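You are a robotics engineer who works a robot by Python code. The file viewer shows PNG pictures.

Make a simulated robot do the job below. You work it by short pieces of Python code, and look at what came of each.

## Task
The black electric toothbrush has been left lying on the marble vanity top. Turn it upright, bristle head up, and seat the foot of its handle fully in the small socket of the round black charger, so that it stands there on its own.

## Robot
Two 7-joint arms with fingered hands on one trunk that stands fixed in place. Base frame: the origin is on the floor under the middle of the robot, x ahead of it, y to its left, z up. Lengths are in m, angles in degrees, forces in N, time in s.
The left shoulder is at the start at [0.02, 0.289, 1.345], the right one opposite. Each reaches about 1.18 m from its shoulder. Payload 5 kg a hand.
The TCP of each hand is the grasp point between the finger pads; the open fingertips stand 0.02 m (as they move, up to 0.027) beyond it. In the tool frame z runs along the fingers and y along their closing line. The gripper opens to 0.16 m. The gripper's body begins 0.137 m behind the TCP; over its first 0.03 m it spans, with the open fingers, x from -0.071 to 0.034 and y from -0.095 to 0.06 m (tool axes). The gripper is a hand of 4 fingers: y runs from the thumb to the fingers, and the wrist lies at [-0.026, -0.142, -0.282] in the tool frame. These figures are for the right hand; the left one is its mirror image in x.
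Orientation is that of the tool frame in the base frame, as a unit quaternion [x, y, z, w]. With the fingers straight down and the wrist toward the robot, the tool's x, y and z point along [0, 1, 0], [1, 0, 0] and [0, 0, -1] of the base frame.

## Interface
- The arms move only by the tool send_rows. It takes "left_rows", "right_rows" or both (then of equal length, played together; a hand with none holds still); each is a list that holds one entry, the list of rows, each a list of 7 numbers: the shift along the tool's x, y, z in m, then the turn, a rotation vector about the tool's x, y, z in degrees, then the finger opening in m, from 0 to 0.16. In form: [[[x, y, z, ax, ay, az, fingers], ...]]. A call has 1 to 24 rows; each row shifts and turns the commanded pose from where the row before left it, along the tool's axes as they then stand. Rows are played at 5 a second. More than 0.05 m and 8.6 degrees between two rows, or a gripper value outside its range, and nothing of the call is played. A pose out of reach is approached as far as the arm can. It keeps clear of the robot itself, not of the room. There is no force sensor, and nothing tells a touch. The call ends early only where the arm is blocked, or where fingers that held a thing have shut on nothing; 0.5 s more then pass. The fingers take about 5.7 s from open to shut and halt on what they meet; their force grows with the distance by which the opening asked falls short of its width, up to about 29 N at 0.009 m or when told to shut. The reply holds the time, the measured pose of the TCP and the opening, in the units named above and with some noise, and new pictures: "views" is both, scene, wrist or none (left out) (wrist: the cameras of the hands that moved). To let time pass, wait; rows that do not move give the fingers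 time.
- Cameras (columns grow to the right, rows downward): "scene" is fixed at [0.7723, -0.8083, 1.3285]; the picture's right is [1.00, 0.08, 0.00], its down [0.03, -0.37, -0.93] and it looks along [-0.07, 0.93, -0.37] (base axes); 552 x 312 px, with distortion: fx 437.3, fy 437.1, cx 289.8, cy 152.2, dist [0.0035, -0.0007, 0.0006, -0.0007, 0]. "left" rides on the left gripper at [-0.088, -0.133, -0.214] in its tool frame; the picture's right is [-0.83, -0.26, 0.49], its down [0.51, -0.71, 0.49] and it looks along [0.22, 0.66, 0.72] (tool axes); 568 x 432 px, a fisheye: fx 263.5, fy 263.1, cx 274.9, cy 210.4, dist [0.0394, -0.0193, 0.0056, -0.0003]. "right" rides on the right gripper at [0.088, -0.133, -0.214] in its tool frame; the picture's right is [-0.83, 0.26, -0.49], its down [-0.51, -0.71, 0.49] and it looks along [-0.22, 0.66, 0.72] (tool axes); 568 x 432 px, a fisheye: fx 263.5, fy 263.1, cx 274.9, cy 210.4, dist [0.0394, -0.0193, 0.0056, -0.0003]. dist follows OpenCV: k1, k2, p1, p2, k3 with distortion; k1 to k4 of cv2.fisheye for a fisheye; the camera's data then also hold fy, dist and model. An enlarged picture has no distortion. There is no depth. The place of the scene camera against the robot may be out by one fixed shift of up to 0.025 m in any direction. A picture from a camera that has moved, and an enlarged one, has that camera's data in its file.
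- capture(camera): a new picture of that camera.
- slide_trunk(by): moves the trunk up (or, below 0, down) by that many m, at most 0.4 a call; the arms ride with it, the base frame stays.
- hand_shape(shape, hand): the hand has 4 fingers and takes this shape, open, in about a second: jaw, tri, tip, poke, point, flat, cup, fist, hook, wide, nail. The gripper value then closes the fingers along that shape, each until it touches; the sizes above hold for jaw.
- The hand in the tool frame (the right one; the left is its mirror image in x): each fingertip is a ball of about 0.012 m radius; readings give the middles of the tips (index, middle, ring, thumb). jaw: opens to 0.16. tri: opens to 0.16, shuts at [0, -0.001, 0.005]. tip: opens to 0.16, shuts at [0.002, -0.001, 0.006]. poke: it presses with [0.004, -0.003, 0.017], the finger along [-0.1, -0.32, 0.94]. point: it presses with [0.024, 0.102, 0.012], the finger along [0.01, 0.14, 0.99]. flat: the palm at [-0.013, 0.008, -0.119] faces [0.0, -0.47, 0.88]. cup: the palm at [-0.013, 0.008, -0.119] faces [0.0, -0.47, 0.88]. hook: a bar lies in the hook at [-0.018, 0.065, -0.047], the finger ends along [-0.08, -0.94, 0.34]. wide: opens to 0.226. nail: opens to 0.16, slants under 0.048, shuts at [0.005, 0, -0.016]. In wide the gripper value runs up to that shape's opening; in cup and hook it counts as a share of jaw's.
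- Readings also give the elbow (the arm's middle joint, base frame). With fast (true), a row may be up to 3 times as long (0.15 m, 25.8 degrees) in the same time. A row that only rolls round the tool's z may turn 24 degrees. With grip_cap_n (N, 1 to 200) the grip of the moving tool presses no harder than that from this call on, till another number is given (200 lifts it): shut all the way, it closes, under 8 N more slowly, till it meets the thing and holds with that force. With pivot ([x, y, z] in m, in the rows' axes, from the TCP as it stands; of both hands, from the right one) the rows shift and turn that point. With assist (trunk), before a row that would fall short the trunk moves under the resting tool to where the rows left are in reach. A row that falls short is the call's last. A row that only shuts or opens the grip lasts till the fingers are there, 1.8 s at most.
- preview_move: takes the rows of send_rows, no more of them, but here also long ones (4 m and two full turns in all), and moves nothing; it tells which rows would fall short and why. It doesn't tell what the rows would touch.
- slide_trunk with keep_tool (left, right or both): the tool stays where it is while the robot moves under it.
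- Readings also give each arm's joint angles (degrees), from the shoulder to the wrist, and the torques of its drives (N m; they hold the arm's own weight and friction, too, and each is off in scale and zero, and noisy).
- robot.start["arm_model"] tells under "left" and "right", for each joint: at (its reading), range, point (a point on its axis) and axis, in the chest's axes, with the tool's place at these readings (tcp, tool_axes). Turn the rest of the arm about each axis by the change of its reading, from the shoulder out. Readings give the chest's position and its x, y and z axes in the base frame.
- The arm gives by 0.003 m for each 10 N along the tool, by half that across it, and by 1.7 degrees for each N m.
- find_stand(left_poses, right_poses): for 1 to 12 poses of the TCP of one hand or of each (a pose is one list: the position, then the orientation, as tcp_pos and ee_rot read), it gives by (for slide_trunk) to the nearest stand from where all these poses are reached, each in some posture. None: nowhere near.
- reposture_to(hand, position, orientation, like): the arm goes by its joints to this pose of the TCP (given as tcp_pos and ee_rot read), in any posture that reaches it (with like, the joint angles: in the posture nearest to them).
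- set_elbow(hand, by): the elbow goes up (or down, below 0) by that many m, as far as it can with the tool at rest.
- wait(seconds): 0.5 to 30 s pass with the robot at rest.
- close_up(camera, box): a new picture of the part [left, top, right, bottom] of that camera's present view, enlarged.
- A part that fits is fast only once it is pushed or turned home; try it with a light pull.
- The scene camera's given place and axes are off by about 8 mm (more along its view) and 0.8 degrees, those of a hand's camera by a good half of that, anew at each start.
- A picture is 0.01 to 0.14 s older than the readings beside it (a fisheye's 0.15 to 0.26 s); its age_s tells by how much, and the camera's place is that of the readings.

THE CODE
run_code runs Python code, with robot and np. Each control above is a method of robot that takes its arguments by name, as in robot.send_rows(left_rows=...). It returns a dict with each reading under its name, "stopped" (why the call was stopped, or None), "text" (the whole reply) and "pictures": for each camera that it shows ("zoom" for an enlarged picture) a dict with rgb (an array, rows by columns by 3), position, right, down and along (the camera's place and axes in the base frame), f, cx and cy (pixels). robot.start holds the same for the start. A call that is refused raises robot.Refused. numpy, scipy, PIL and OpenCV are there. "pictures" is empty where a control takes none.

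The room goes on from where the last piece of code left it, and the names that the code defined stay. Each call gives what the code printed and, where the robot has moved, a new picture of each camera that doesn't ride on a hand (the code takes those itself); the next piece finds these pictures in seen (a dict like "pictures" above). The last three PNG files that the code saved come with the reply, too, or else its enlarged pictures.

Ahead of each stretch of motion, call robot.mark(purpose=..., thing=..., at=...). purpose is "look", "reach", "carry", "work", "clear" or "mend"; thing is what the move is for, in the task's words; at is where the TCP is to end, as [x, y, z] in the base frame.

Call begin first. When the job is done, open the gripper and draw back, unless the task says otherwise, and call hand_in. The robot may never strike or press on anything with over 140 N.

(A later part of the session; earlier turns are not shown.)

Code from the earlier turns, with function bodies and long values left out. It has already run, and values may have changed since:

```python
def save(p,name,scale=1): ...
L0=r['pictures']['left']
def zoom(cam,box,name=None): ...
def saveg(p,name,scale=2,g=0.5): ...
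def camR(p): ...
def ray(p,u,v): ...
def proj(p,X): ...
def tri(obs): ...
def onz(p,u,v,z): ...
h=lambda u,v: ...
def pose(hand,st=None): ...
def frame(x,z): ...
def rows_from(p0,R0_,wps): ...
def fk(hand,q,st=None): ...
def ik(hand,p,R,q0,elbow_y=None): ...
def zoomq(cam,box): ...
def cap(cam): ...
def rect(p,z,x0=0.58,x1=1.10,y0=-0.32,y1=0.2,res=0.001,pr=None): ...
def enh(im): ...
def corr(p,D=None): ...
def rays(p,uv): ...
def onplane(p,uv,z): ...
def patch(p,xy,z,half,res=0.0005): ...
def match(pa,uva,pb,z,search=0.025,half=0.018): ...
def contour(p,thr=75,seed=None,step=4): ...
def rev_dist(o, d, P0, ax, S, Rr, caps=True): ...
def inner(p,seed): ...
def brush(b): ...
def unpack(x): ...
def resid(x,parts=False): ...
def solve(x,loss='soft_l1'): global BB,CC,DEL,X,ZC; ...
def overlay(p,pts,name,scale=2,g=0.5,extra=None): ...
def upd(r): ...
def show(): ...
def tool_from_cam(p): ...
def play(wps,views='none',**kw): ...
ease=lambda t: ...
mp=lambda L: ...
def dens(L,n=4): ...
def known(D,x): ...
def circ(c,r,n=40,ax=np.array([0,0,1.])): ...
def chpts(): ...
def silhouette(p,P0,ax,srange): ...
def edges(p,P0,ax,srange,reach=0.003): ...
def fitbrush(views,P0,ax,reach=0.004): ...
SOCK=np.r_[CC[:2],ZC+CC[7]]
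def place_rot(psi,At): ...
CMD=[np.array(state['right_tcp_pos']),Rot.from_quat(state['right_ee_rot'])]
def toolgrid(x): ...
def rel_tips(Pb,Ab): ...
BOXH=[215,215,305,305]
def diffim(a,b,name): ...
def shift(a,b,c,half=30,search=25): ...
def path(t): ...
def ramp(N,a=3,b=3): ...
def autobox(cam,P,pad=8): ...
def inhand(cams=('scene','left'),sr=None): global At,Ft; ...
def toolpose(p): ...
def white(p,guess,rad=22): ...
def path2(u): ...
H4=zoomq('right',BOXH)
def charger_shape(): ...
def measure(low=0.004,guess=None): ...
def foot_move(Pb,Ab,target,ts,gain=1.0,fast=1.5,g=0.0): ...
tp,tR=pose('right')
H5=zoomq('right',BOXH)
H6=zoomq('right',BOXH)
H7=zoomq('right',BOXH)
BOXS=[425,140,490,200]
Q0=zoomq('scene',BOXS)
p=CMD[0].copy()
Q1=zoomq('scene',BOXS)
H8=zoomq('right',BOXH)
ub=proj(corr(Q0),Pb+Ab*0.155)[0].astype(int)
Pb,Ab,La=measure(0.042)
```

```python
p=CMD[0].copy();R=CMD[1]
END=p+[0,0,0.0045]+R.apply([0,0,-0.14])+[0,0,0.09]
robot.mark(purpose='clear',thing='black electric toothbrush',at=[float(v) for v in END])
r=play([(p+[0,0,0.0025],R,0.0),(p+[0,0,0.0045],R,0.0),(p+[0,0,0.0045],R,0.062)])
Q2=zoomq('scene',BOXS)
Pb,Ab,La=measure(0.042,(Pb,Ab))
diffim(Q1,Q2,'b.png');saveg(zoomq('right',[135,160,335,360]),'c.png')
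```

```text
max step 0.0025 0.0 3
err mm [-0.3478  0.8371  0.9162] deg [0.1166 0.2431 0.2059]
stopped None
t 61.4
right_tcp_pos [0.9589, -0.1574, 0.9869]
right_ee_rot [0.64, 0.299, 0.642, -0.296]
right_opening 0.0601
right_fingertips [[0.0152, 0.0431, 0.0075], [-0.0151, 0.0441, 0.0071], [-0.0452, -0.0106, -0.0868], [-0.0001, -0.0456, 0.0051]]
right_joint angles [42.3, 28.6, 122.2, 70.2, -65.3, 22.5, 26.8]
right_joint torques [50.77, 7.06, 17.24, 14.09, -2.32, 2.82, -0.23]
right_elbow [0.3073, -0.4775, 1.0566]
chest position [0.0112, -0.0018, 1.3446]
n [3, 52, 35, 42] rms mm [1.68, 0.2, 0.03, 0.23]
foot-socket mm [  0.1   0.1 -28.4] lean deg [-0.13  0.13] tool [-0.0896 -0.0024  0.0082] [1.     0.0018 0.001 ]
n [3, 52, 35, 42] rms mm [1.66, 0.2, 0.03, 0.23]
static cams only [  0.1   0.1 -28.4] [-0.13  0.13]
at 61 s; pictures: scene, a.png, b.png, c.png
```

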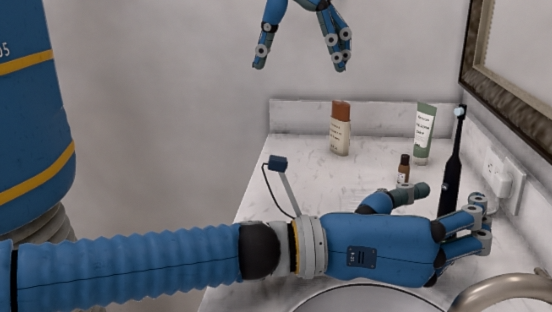

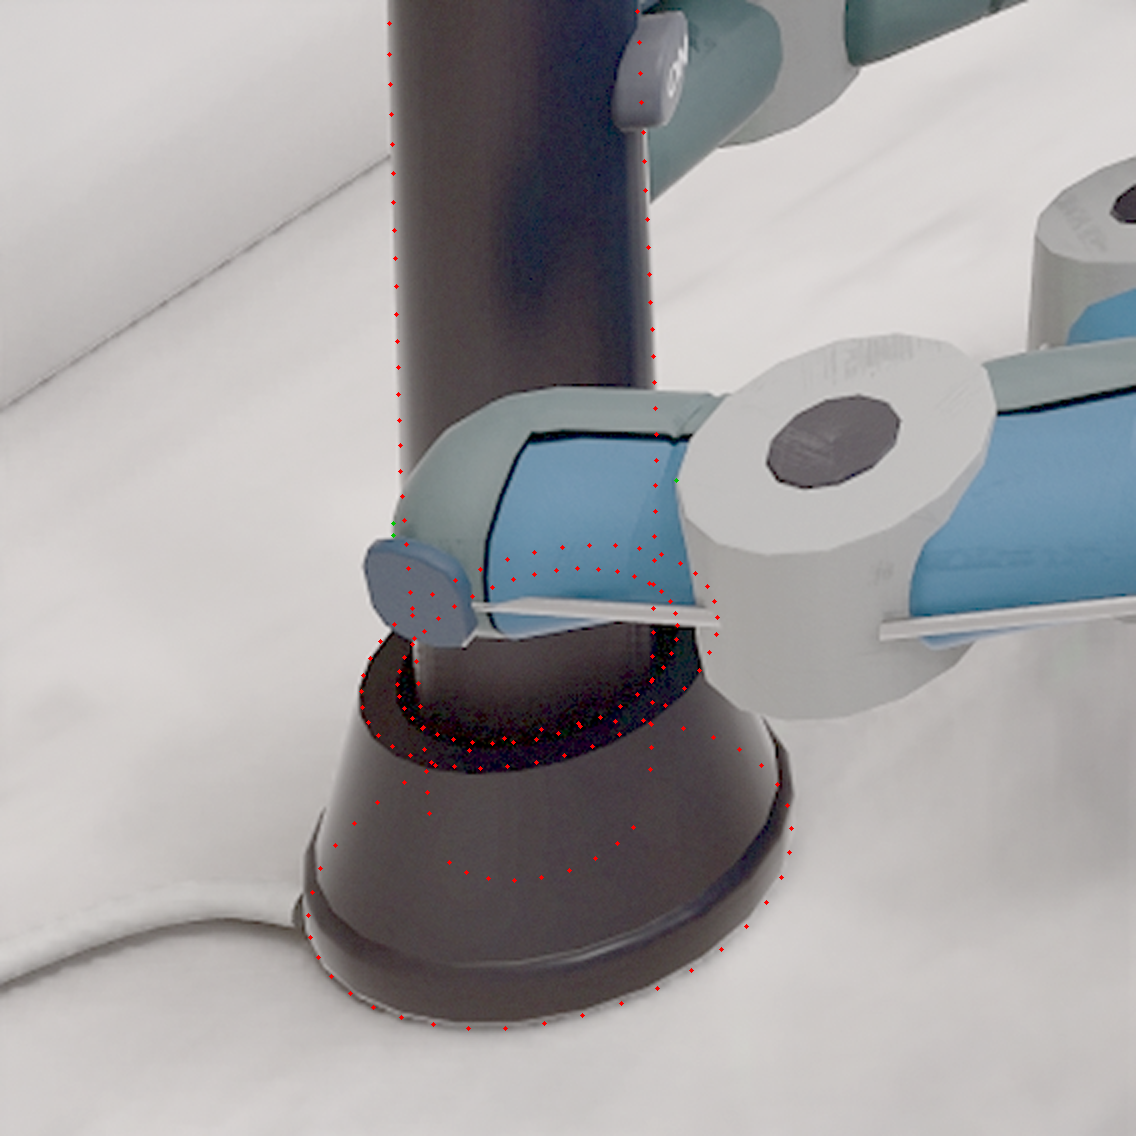

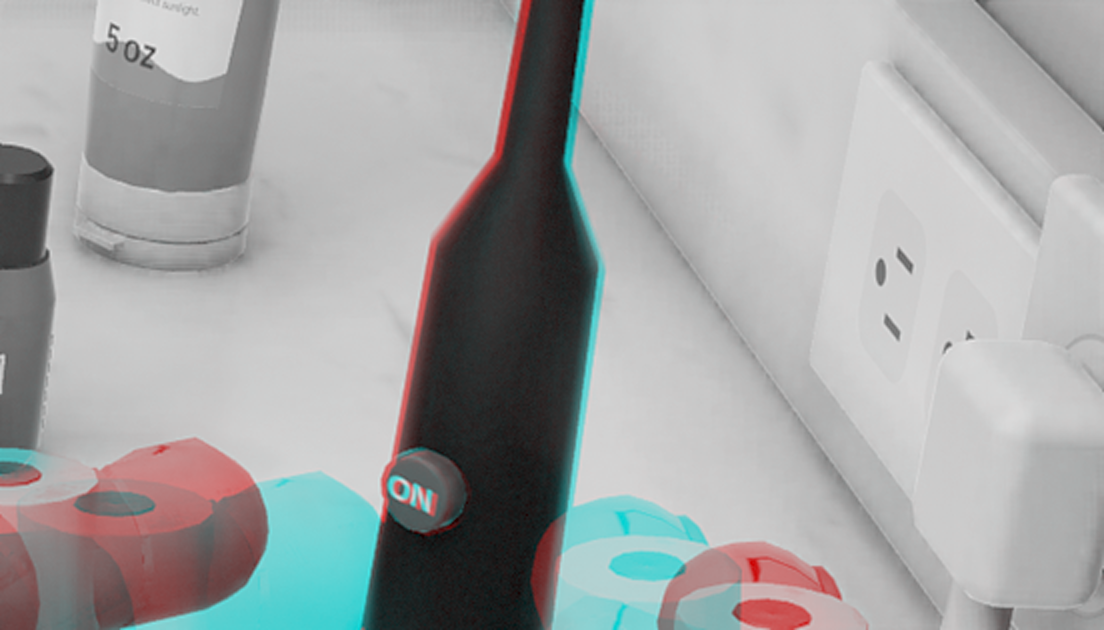

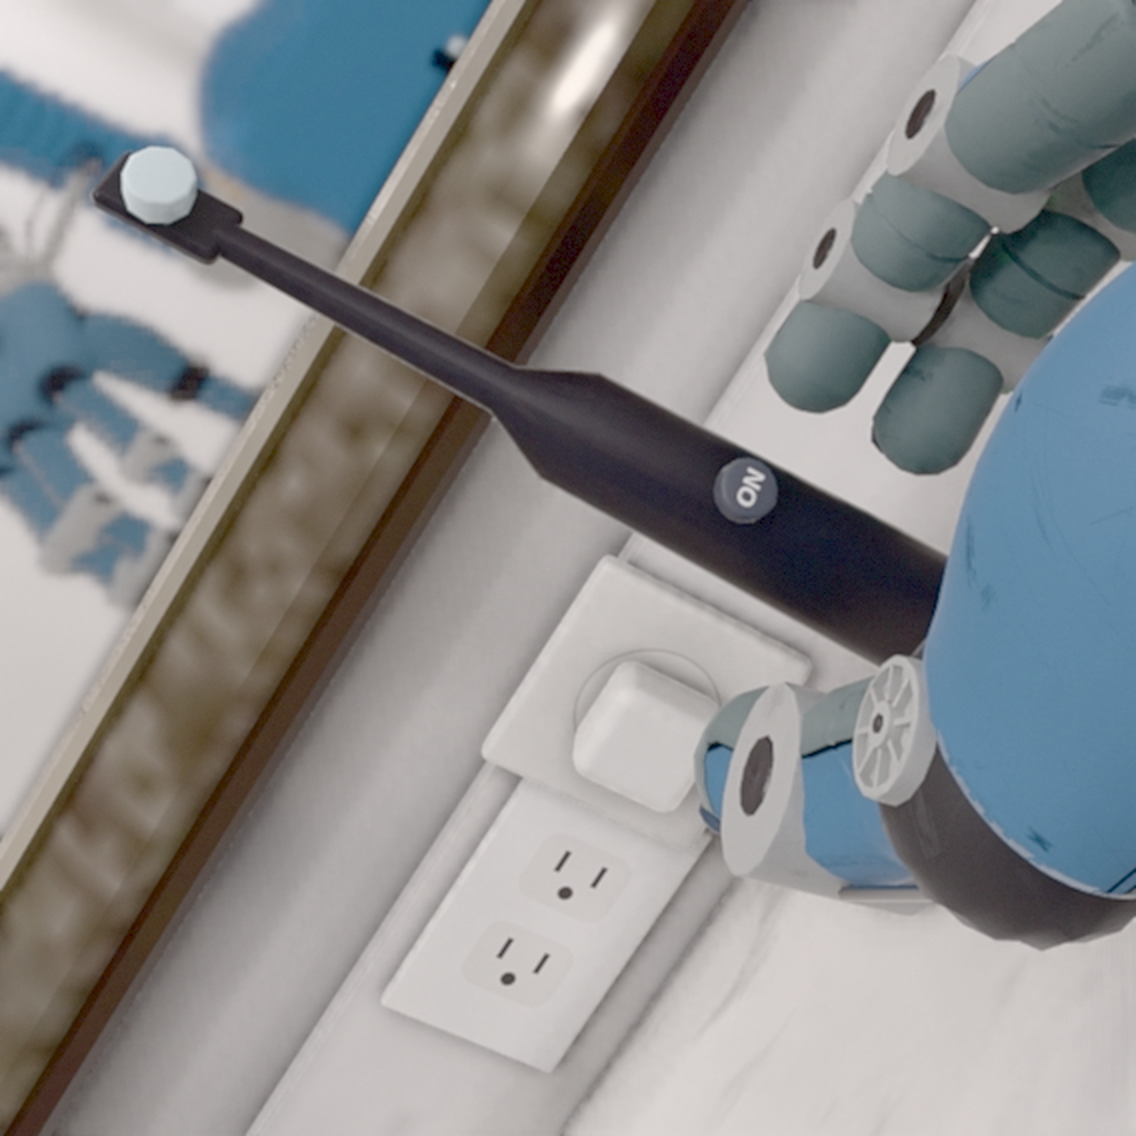

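```python
p=CMD[0].copy();R=CMD[1];ctrl=p+[-0.035,-0.042,0.012];END=p+[-0.19,-0.045,0.09]
robot.mark(purpose='clear',thing='black electric toothbrush',at=[float(v) for v in END])
wps=[((1-t)**2*p+2*t*(1-t)*ctrl+t*t*END,R,0.062+0.03*t) for t in ramp(12,3,4)]
pv=robot.preview_move(right_rows=[rows_from(*CMD,wps)])['text'];print(pv);assert 'every row is in reach' in pv
r=play(wps)
V=[(zoomq(c,autobox(c,[[*CC[:2],ZC],Pb+Ab*0.245],20)),np.arange(0.044,0.21,0.003)) for c in ('left','scene')]
Pb,Ab,obs=fitbrush(V,Pb,Ab);print('foot-socket mm',((Pb-SOCK)*1000).round(1),'lean',np.degrees(Ab[:2]).round(2))
saveg(V[0][0],'a.png');saveg(V[1][0],'b.png',3);diffim(L0,cap('left'),'c.png')
```

```text
every row is in reach
right fingertips at the last pose, as now bent (base frame): [[0.806, -0.225, 1.092], [0.807, -0.225, 1.062], [0.704, -0.262, 1.032], [0.738, -0.169, 1.077]]
max step 0.0306 0.0 12
err mm [-1.6478  1.2371  2.5162] deg [-0.0349 -0.0066 -0.0829]
stopped None
t 64.8
right_tcp_pos [0.7676, -0.202, 1.0785]
right_ee_rot [0.64, 0.299, 0.644, -0.293]
right_opening 0.0922
right_fingertips [[0.0147, 0.0566, 0.0067], [-0.0145, 0.0581, 0.006], [-0.0452, -0.0106, -0.0868], [-0.0002, -0.0601, 0.0052]]
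right_joint angles [35.1, 53.6, 118.0, 112.5, -42.8, 40.7, 9.4]
right_joint torques [36.05, 13.29, 20.15, 11.4, -3.9, 1.0, -0.24]
right_elbow [0.1996, -0.6288, 1.1179]
chest position [0.0096, -0.0019, 1.3436]
n [104, 110] rms mm [0.18, 0.29]
foot-socket mm [ -0.3   0.2 -28.3] lean [-0.08  0.15]
at 65 s; pictures: scene, a.png, b.png, c.png
```

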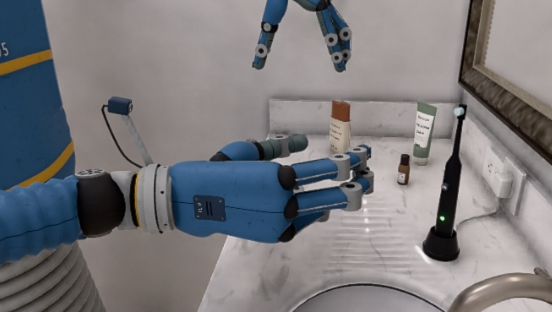

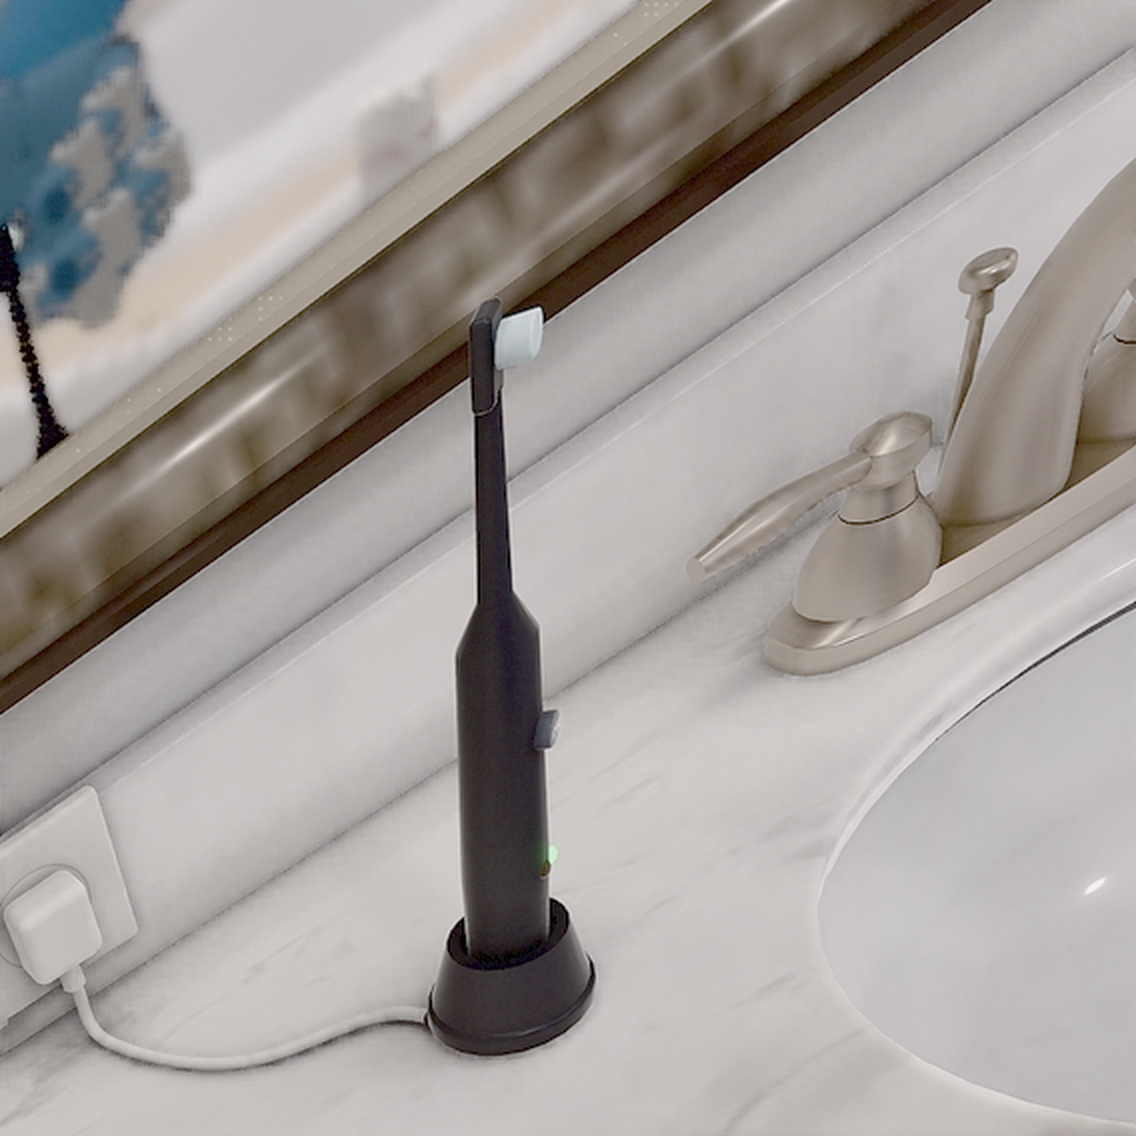

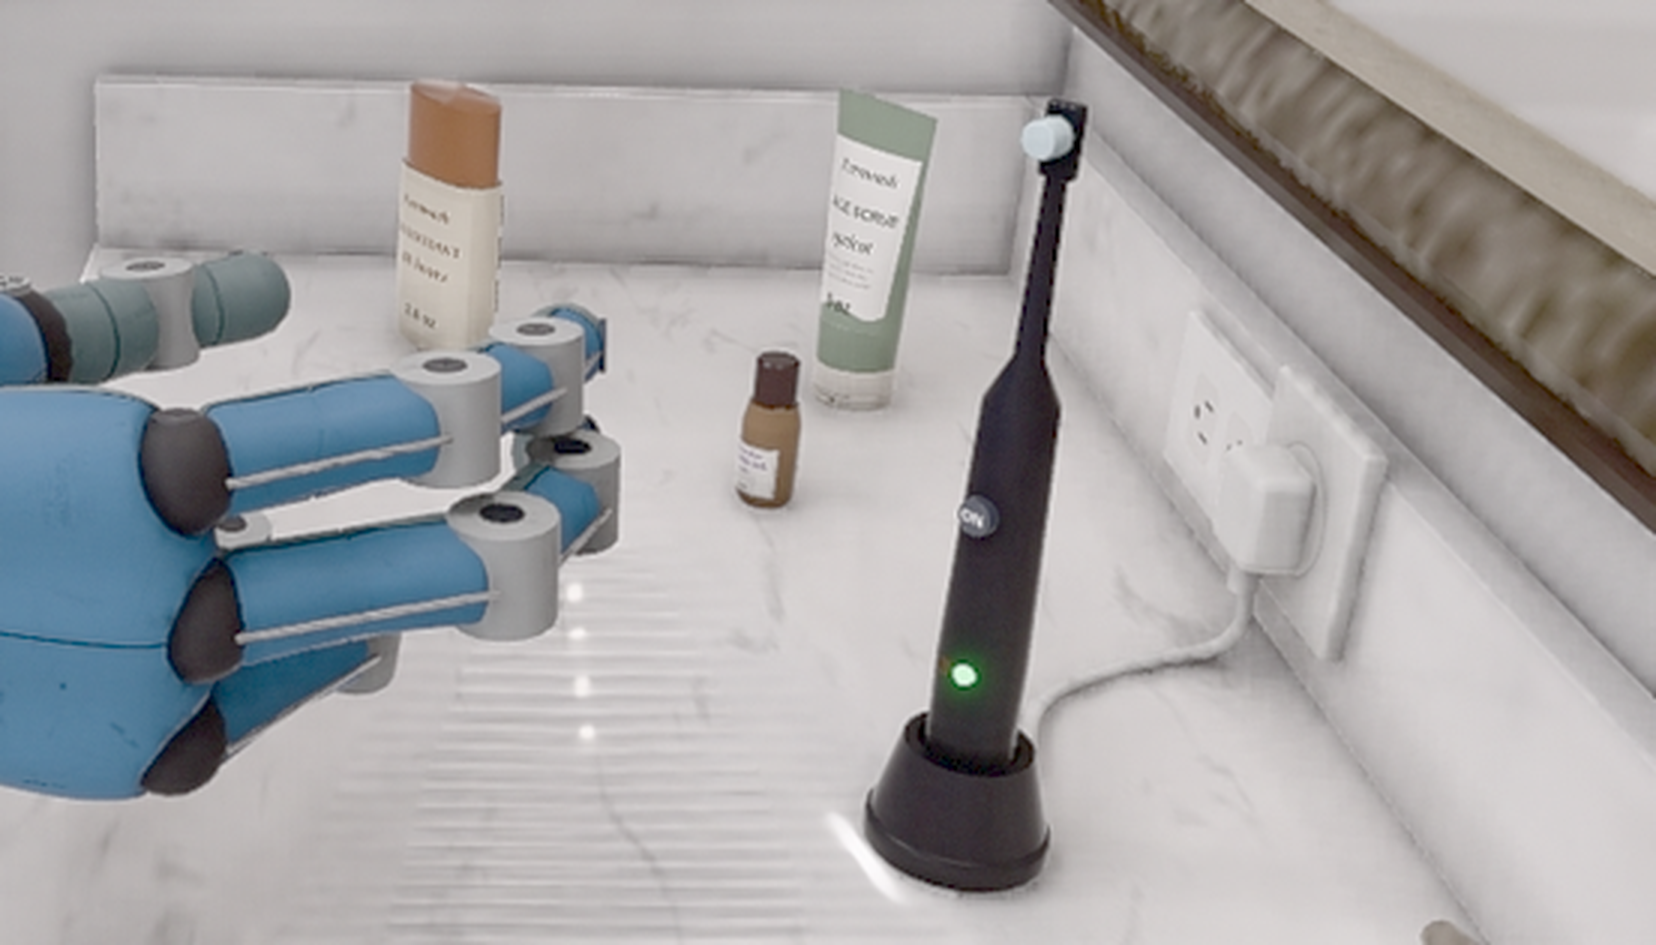

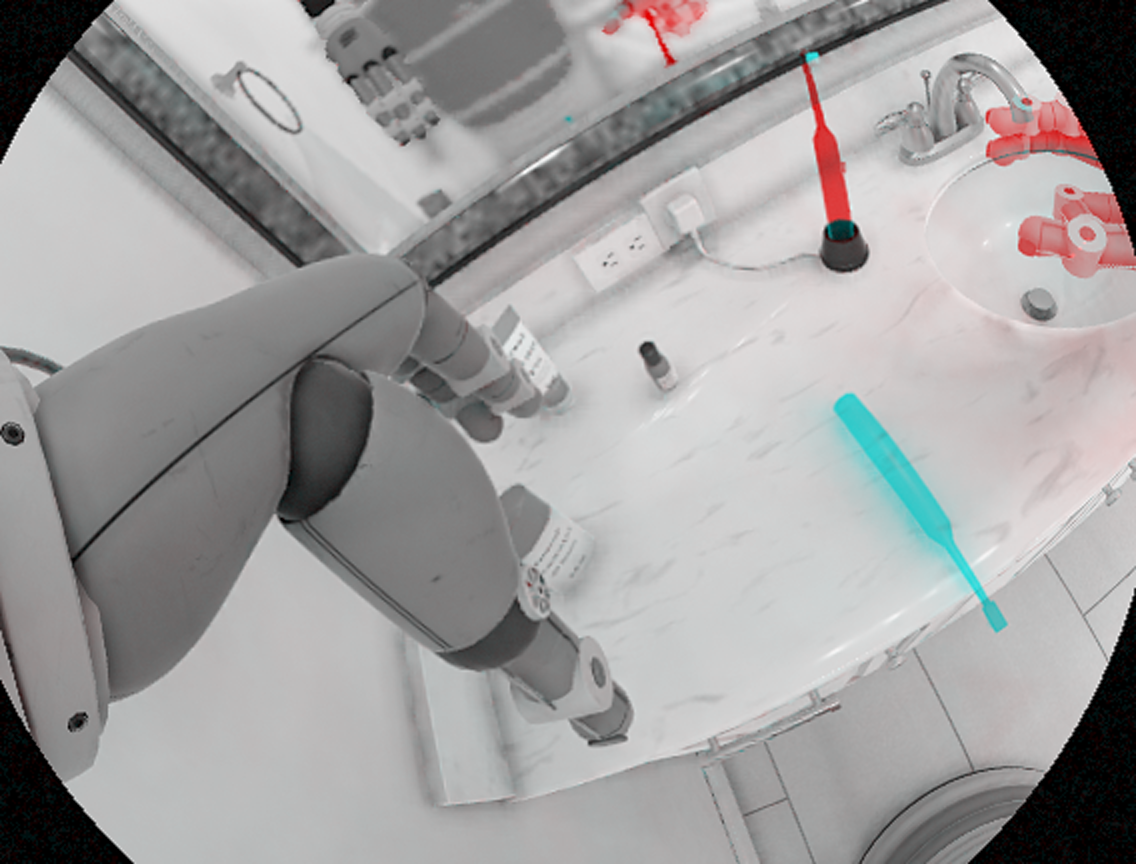

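Request:
hand_in()

```text
Handed in.
```

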